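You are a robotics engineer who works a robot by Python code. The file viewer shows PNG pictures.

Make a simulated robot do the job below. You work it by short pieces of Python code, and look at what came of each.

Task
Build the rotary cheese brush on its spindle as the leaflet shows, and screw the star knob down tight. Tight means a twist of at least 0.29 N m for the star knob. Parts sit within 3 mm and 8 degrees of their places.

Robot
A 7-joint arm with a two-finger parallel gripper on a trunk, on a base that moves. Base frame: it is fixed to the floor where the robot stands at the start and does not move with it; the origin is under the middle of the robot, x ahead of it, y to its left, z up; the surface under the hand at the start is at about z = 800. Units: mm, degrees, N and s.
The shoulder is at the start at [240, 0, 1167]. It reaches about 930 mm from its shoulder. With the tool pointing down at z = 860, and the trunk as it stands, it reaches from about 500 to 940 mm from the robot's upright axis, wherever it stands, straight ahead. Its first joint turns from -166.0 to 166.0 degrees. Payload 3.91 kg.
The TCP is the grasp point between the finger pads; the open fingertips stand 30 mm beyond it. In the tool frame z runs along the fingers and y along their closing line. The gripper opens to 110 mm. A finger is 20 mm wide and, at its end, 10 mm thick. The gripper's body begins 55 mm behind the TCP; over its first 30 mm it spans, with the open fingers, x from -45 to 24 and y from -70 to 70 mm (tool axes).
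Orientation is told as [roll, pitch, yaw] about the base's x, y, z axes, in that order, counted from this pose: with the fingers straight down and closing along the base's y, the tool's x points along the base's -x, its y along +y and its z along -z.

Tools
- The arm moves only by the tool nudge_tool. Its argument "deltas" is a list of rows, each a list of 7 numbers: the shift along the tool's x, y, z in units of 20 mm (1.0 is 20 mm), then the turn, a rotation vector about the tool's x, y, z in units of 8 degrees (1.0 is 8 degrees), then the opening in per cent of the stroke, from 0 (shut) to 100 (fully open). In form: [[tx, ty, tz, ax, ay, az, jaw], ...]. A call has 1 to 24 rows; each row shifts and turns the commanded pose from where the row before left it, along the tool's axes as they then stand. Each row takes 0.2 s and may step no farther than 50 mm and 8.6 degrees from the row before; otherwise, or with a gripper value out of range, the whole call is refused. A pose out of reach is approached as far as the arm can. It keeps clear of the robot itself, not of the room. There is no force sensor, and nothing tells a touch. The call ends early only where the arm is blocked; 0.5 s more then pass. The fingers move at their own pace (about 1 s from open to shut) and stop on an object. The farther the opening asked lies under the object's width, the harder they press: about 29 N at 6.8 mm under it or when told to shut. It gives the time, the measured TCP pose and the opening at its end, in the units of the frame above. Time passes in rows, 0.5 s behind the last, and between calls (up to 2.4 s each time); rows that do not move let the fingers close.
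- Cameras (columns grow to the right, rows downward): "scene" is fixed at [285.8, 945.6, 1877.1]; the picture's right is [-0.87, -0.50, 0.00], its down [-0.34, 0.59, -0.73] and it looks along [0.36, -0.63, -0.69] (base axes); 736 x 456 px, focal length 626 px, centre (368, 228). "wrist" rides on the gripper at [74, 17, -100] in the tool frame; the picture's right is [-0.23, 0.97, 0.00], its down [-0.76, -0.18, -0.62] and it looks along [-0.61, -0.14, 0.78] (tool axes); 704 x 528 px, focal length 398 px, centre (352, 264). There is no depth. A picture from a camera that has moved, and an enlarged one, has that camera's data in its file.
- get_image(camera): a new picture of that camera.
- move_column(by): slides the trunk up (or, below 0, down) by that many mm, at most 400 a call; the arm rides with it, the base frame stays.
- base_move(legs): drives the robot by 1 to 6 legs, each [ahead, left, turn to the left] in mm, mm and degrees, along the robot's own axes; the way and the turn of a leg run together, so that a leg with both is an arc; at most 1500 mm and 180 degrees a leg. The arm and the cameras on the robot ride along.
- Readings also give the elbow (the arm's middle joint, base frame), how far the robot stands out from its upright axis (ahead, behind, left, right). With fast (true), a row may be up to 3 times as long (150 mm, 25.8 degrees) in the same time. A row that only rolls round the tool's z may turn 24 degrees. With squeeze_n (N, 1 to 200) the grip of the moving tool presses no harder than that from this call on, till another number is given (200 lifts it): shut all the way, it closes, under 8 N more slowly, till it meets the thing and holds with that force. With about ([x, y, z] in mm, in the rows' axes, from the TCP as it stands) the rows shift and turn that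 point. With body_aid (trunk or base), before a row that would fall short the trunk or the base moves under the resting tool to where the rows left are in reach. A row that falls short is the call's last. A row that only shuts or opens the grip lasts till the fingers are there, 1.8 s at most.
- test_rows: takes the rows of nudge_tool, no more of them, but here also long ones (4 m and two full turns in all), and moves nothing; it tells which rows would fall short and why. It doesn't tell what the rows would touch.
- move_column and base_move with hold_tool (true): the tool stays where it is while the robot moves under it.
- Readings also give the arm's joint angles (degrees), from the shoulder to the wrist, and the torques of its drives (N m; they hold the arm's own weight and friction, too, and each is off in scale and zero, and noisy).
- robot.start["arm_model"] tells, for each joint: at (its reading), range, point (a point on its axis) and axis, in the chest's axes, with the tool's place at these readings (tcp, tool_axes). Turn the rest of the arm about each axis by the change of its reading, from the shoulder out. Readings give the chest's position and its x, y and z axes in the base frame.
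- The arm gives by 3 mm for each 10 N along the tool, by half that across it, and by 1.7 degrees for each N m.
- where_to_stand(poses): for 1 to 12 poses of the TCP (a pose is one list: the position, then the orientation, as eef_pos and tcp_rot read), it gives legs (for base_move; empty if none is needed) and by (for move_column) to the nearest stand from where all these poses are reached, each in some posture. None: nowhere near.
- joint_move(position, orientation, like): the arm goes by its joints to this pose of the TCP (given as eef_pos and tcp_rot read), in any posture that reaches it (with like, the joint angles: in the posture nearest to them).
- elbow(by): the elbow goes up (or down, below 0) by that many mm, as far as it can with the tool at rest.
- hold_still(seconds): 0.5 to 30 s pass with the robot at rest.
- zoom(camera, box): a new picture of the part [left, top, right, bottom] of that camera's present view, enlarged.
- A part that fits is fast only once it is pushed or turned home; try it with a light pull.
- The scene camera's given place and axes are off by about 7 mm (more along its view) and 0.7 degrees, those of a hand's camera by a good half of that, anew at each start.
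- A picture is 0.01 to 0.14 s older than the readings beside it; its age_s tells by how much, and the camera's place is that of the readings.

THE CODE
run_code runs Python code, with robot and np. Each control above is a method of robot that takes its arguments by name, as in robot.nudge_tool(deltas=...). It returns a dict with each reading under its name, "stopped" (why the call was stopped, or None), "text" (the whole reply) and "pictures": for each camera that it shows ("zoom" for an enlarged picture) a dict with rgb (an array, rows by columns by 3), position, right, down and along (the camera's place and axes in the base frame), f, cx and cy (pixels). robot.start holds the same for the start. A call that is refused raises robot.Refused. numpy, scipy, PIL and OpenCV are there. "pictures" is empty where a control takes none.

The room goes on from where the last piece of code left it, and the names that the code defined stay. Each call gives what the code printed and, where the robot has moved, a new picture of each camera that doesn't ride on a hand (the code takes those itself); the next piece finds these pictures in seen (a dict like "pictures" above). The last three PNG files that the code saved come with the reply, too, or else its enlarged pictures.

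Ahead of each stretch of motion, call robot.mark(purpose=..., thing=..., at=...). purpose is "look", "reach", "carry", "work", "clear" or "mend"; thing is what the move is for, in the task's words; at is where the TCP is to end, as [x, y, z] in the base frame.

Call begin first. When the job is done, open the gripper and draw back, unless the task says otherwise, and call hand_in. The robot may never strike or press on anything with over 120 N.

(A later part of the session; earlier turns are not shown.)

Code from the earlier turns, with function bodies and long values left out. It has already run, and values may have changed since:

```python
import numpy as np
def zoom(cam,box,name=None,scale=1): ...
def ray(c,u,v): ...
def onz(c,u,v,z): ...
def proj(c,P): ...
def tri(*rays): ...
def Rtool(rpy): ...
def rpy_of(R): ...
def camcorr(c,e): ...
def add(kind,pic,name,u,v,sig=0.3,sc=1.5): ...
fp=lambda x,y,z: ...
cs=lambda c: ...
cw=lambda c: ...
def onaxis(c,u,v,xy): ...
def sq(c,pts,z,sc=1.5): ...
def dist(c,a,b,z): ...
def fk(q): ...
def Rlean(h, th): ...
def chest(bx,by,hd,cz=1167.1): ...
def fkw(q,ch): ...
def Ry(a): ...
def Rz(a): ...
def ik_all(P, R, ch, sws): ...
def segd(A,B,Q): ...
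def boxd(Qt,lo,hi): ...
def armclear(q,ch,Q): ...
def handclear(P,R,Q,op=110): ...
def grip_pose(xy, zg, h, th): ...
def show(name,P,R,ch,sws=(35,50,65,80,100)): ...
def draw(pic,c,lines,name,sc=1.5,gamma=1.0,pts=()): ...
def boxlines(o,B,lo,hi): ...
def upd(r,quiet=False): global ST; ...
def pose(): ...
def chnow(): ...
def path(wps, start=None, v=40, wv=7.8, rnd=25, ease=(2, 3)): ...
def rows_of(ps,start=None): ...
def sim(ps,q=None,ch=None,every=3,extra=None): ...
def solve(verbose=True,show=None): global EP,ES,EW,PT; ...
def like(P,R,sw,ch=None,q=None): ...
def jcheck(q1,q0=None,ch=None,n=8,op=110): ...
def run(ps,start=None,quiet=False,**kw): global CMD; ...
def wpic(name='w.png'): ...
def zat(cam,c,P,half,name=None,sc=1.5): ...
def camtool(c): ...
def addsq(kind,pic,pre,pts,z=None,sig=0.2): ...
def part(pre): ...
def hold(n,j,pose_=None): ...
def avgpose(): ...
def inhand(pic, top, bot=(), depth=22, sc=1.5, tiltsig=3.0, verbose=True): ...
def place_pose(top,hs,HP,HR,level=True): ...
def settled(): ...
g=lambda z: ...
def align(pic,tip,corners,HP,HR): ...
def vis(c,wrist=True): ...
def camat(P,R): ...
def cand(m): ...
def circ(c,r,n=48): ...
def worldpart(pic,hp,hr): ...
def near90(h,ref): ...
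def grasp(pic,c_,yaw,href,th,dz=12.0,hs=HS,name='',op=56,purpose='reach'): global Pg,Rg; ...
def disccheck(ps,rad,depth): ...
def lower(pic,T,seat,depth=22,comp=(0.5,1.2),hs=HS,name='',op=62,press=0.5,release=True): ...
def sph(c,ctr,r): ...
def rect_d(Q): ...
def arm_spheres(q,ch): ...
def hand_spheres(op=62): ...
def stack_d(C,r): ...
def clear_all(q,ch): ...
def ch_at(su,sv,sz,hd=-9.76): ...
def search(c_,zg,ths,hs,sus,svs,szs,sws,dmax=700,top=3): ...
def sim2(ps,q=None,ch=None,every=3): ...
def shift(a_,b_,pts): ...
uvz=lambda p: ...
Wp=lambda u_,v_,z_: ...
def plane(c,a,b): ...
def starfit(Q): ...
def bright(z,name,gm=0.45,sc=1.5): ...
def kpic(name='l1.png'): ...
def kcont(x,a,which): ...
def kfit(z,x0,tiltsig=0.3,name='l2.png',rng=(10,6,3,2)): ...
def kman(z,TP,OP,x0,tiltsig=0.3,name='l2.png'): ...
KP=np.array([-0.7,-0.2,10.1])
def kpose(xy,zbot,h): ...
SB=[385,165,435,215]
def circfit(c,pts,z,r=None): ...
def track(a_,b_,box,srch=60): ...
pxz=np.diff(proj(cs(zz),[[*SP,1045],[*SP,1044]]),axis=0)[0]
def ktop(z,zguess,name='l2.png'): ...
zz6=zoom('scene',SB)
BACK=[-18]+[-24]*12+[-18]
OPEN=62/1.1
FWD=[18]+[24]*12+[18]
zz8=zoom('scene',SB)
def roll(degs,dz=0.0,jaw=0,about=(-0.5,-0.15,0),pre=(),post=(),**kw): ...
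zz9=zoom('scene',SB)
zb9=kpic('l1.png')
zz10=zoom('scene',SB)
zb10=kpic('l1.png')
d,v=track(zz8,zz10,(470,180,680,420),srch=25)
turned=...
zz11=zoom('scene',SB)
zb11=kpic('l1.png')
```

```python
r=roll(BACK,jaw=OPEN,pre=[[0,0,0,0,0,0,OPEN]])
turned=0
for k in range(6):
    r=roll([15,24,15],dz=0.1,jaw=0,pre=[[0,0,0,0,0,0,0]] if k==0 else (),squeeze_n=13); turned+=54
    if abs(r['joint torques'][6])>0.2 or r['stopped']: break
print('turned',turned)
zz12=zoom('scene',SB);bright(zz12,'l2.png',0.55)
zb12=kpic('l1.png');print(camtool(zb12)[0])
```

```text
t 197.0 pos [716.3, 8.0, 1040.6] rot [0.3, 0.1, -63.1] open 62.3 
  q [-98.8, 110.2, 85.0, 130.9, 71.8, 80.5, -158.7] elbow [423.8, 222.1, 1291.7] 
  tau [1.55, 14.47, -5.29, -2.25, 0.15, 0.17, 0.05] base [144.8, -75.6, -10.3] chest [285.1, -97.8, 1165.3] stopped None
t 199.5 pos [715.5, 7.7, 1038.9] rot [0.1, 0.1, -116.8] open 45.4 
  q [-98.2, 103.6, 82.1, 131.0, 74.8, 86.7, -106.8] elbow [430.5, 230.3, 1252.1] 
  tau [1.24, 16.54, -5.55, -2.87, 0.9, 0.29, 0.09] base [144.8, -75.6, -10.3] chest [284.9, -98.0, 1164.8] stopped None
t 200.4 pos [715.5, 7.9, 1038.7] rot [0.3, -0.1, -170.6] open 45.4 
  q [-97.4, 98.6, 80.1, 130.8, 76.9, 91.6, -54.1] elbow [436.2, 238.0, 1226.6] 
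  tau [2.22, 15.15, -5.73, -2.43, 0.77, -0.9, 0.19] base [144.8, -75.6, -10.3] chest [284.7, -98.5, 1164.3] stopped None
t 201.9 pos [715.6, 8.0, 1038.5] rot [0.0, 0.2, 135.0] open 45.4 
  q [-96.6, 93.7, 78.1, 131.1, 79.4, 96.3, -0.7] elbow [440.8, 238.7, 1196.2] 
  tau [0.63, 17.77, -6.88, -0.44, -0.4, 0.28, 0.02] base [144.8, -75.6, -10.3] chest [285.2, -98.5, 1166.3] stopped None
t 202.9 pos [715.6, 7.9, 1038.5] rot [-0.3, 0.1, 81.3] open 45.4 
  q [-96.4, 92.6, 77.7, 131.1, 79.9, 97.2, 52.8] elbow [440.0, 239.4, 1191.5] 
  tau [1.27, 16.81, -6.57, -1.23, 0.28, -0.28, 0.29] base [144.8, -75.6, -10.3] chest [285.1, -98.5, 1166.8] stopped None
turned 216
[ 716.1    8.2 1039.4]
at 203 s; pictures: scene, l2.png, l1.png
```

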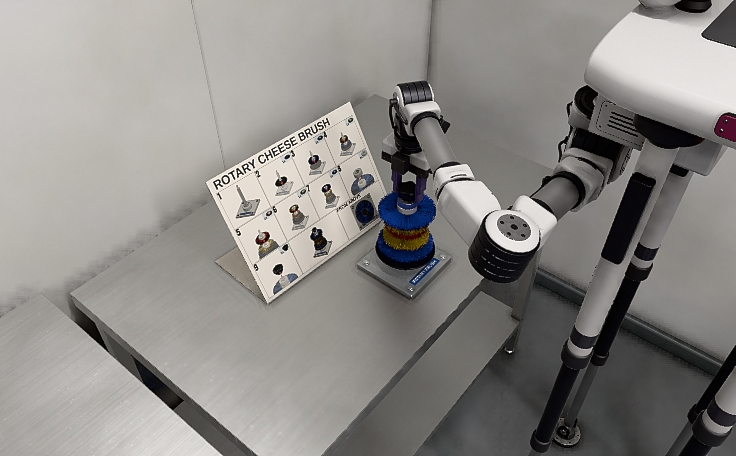

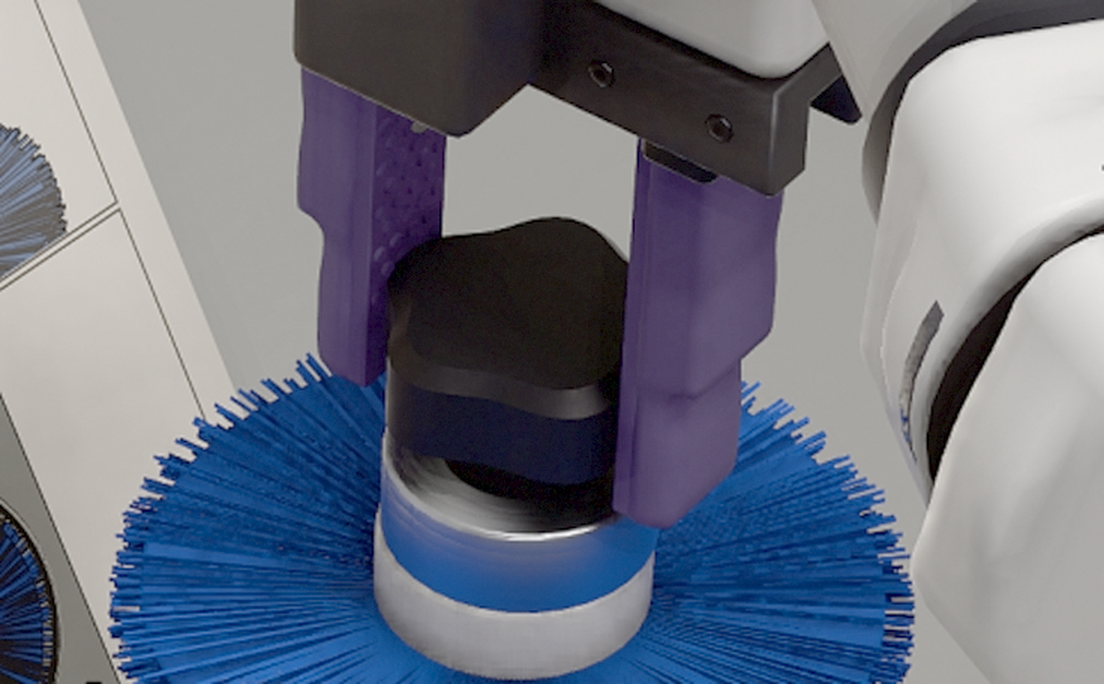

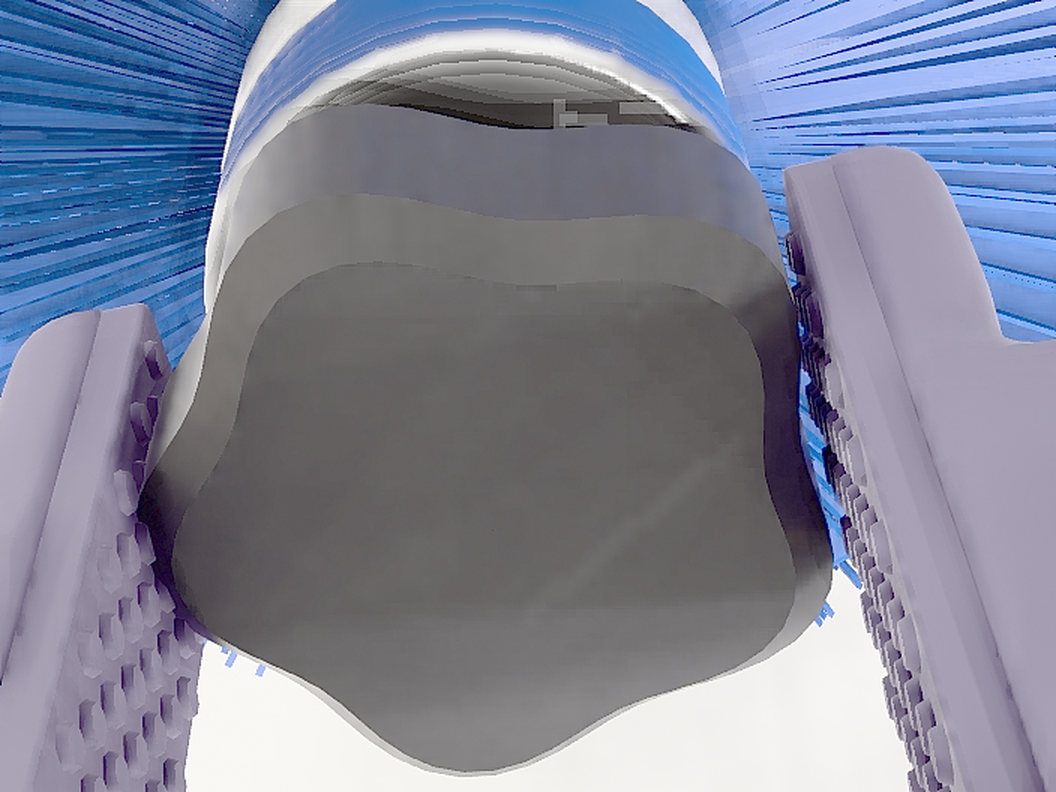

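```python
ex=0
for k in range(4):
    r=roll([7,7],jaw=0,squeeze_n=18); ex+=14
    if r['joint torques'][6]>0.5 or r['stopped']: break
print('extra',ex)
zz13=zoom('scene',SB);bright(zz13,'l2.png',0.55)
zb13=kpic('l1.png');print(camtool(zb13)[0],rpy_of(camtool(zb13)[1]))
```

```text
t 204.3 pos [715.7, 7.9, 1038.5] rot [-0.2, 0.2, 67.1] open 45.7 
  q [-96.1, 91.6, 77.2, 131.0, 80.3, 98.2, 66.9] elbow [446.2, 239.7, 1184.9] 
  tau [0.87, 18.28, -7.84, -1.18, 0.25, -0.1, 0.12] base [144.8, -75.6, -10.3] chest [285.2, -98.6, 1166.7] stopped None
t 205.4 pos [716.2, 7.7, 1039.8] rot [-0.3, -0.3, 53.9] open 46.8 
  q [-96.6, 94.0, 77.9, 131.2, 79.3, 96.1, 80.2] elbow [439.5, 237.7, 1197.7] 
  tau [1.78, 15.97, -6.35, -0.26, -0.26, 0.3, 0.7] base [144.8, -75.6, -10.3] chest [285.3, -98.5, 1165.9] stopped None
extra 28
[ 716.1    9.1 1040.2] [-0.2 -0.2 53.8]
at 205 s; pictures: scene, l2.png, l1.png
```

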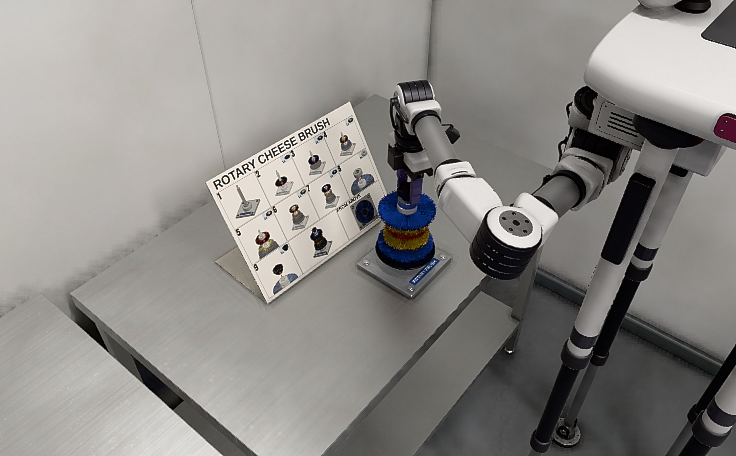

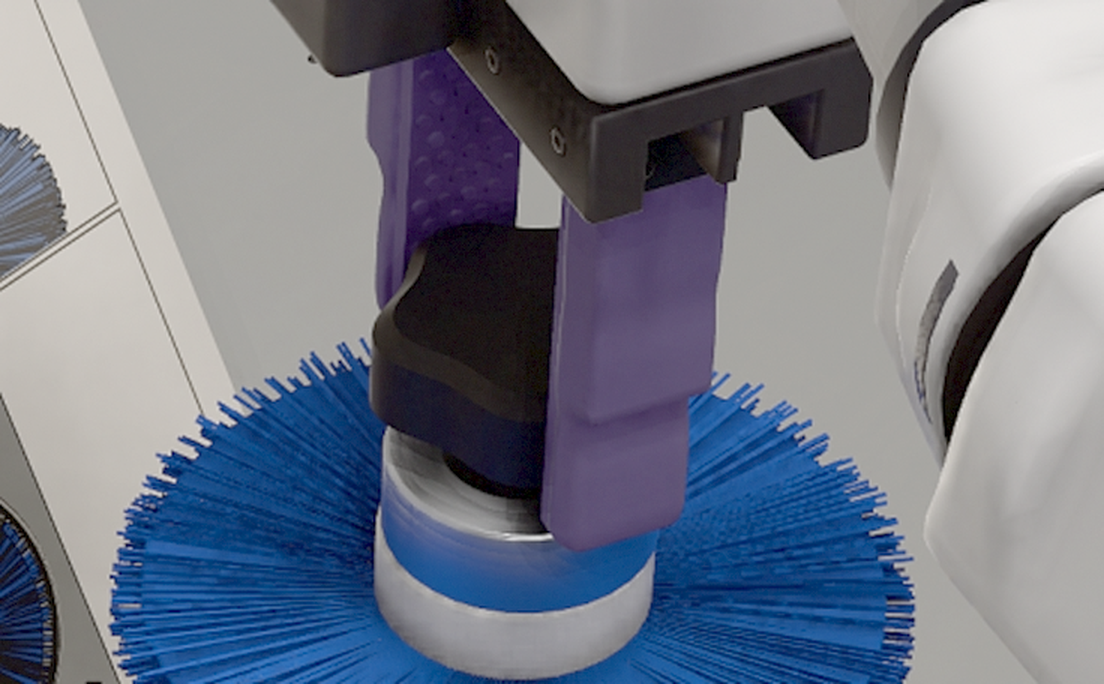

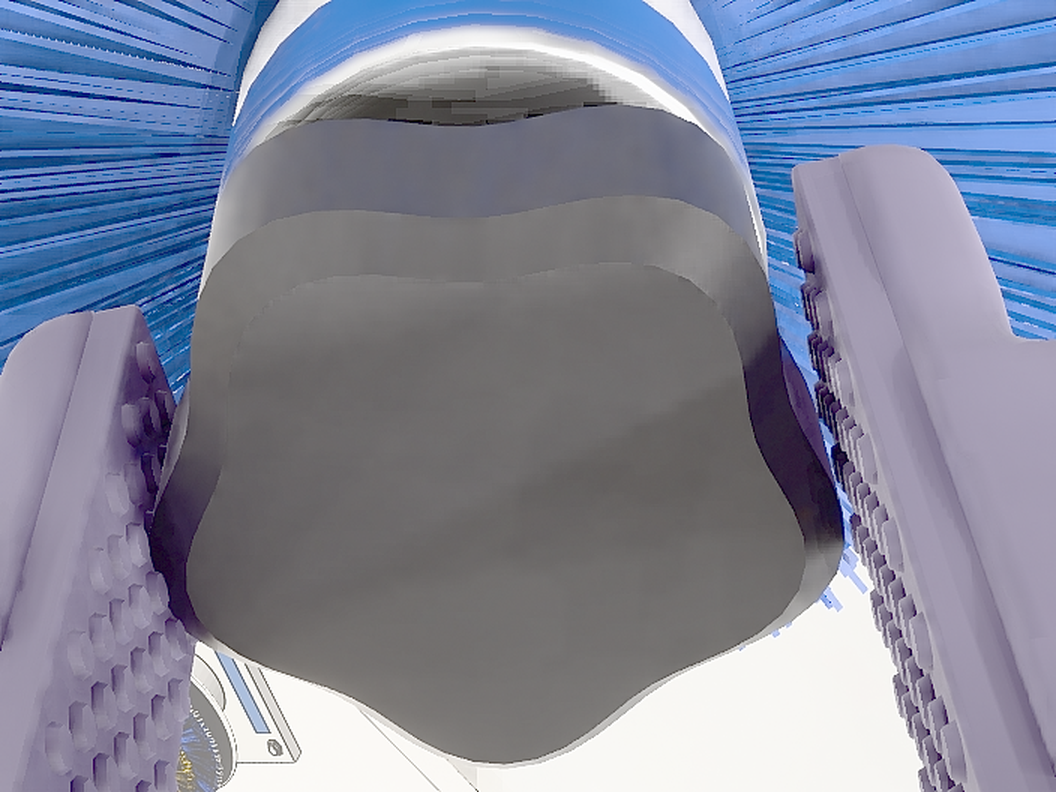

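```python
TP12=[(380,262),(310,277),(268,315),(243,375),(227,445),(177,540),(185,605),(255,657),(335,697),(405,754),(470,772),(555,745),(625,706),(742,665),(793,597),(778,520),(765,440),(758,355),(722,302),(650,282),(540,286),(460,275)]
OP12=[(360,194),(280,213),(228,270),(203,355),(183,418),(470,777),(793,642),(832,568),(812,488),(801,408),(795,300),(752,240),(660,215),(540,219),(450,208)]
Pt,Rt=camtool(zb12);x12=kman(zb12,TP12,OP12,[*(Pt+Rt@KP),0,0,np.radians(81+180+18)],tiltsig=0.2,name=None)
TP13=[(350,275),(290,288),(245,330),(228,400),(220,470),(190,550),(200,620),(260,663),(350,693),(430,745),(500,763),(570,740),(660,683),(760,632),(804,570),(785,495),(752,420),(738,340),(700,287),(630,262),(540,274),(470,282)]
OP13=[(350,210),(270,222),(215,265),(195,330),(187,430),(500,768),(810,610),(843,550),(825,475),(785,390),(775,310),(740,232),(650,195),(560,206),(470,218)]
Pt,Rt=camtool(zb13);x13=kman(zb13,TP13,OP13,[*(Pt+Rt@KP),0,0,np.radians(54+180+18+9)],tiltsig=0.2,name='l1.png')
r=upd(robot.hold_still(seconds=0.5))
```

```text
knob top [ 716.6     9.32 1030.43] tilt [-0.12  0.03] lobe 279.6 in tool [-1.16 -0.26  8.98] rms mm 0.12
knob top [ 717.37   10.32 1029.89] tilt [-0.03  0.2 ] lobe 259.7 in tool [-1.68 -0.26 10.36] rms mm 0.11
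t 205.9 pos [716.1, 7.7, 1039.8] rot [-0.3, -0.3, 53.9] open 46.8 
  q [-96.6, 94.0, 77.9, 131.3, 79.3, 96.2, 80.2] elbow [441.0, 239.0, 1199.3] 
  tau [1.19, 16.66, -6.72, 0.01, -0.34, 0.27, 0.69] base [144.8, -75.6, -10.3] chest [285.3, -98.5, 1165.9] stopped None
at 206 s; pictures: scene, l1.png
```

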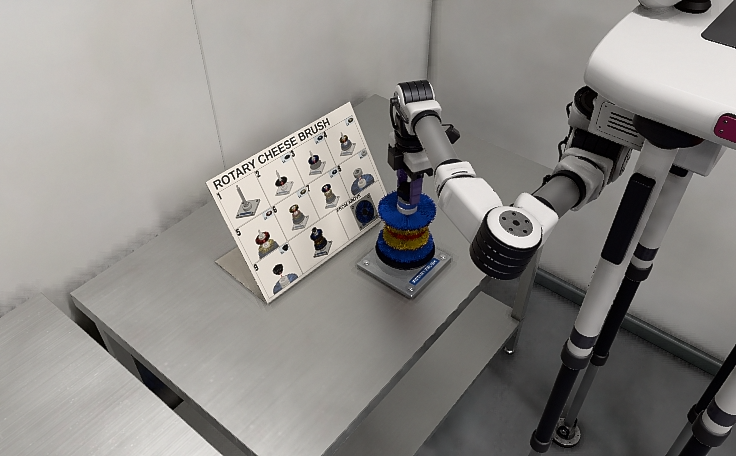

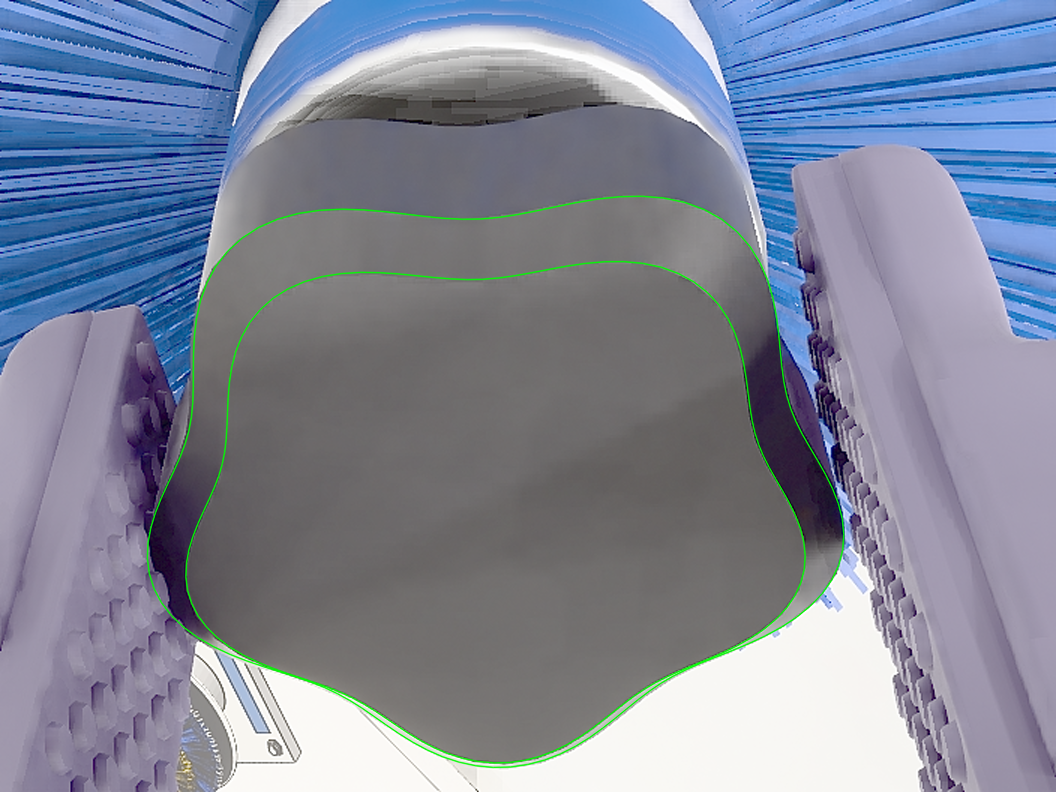

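```python
st=avgpose()
ps=[(st[0],st[1],75)]+[(p,R,75+35*min(1,i/5)) for i,(p,R,j) in enumerate(path([(st[0]+[0,0,65],st[1],75,22),((680,-130,1135),st[1],110)],start=st,v=40))]
t_=robot.test_rows(deltas=rows_of(ps,st))['text'];print(t_);qq=sim2(ps,every=0);assert t_.startswith('every')
robot.mark(purpose='clear',thing='star knob',at=[680,-130,1135])
r=run(ps,st,squeeze_n=200)
zf=zoom('scene',SB);bright(zf,'l1.png',0.55)
zf2=zoom('scene',[345,165,465,305])
draw(zf2,cs(zf2),[],'l2.png',gamma=0.8)
Wf=wpic('l3.png')
```

```text
every row is in reach
worst [300. 184. 376. 189.]
t 209.6 pos [681.0, -129.2, 1135.2] rot [-0.1, 0.0, 52.9] open 110.0 
  q [-82.6, 110.2, 64.5, 134.4, 58.0, 92.6, 59.7] elbow [515.6, 192.6, 1304.6] 
  tau [1.01, 13.02, -4.38, -3.34, 0.11, 0.03, 0.02] base [144.8, -75.6, -10.3] chest [284.9, -98.6, 1166.0] stopped None
  err [1.  0.8 0.2] [-0.11, 0.25, -0.95]
at 210 s; pictures: scene, l1.png, l2.png, l3.png
```

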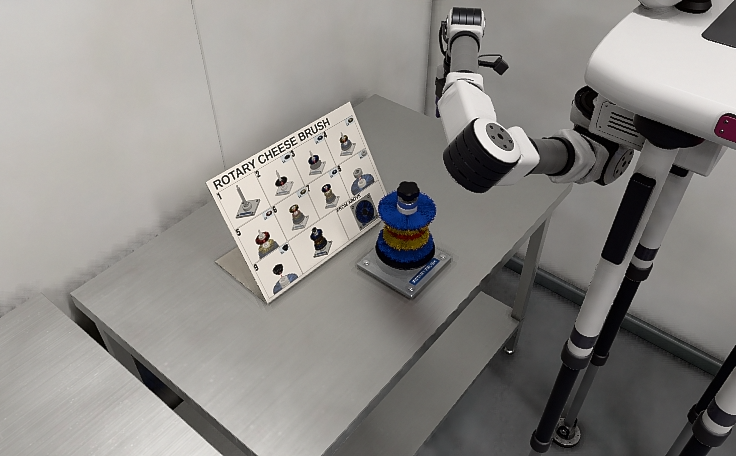

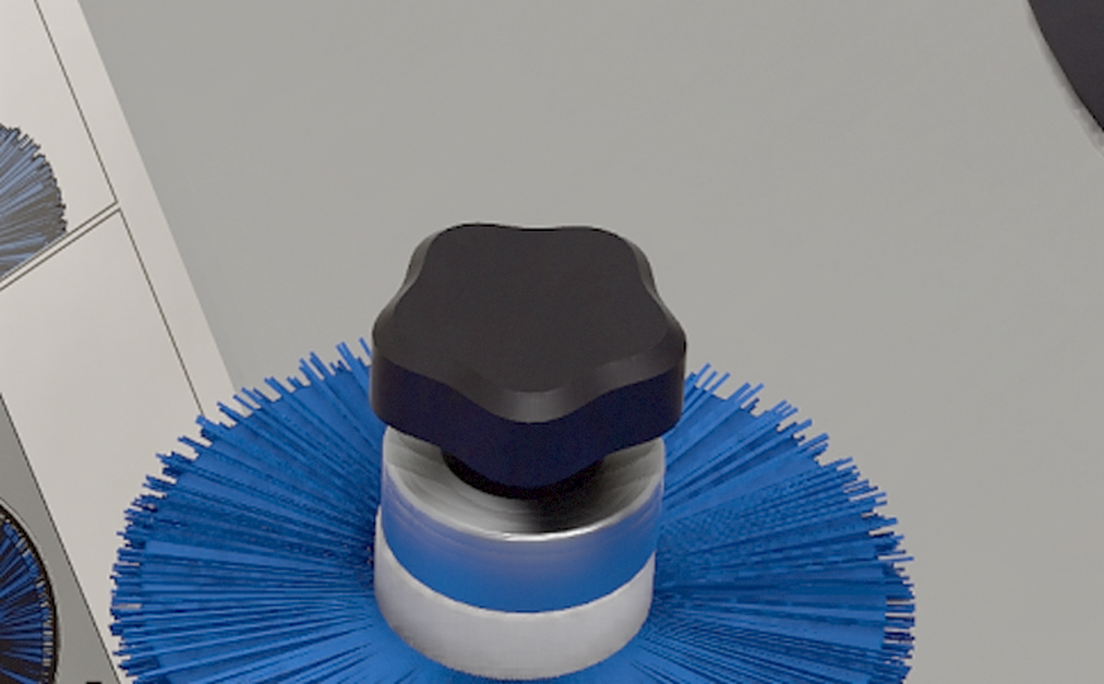

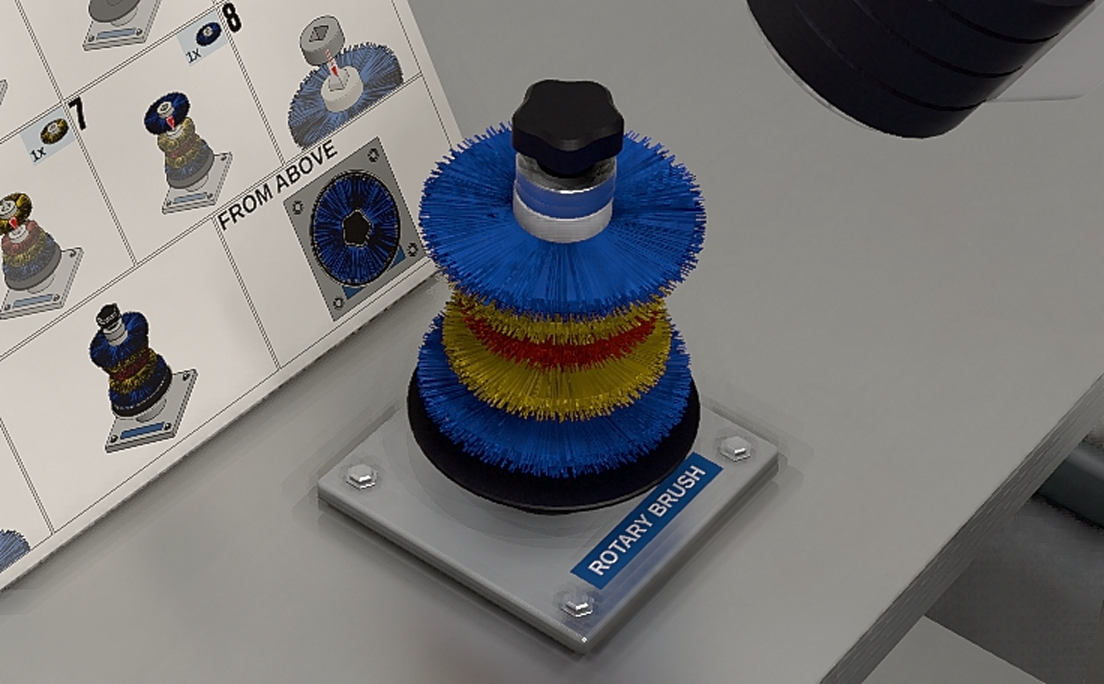

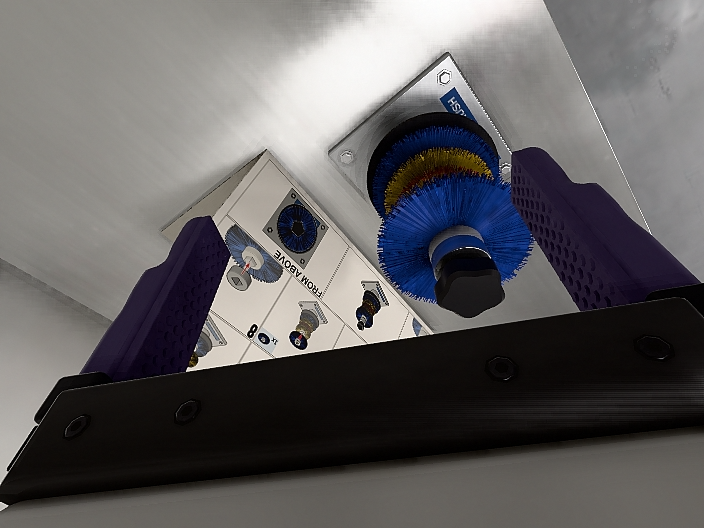

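Request:
hand_in()

```text
Handed in.
```

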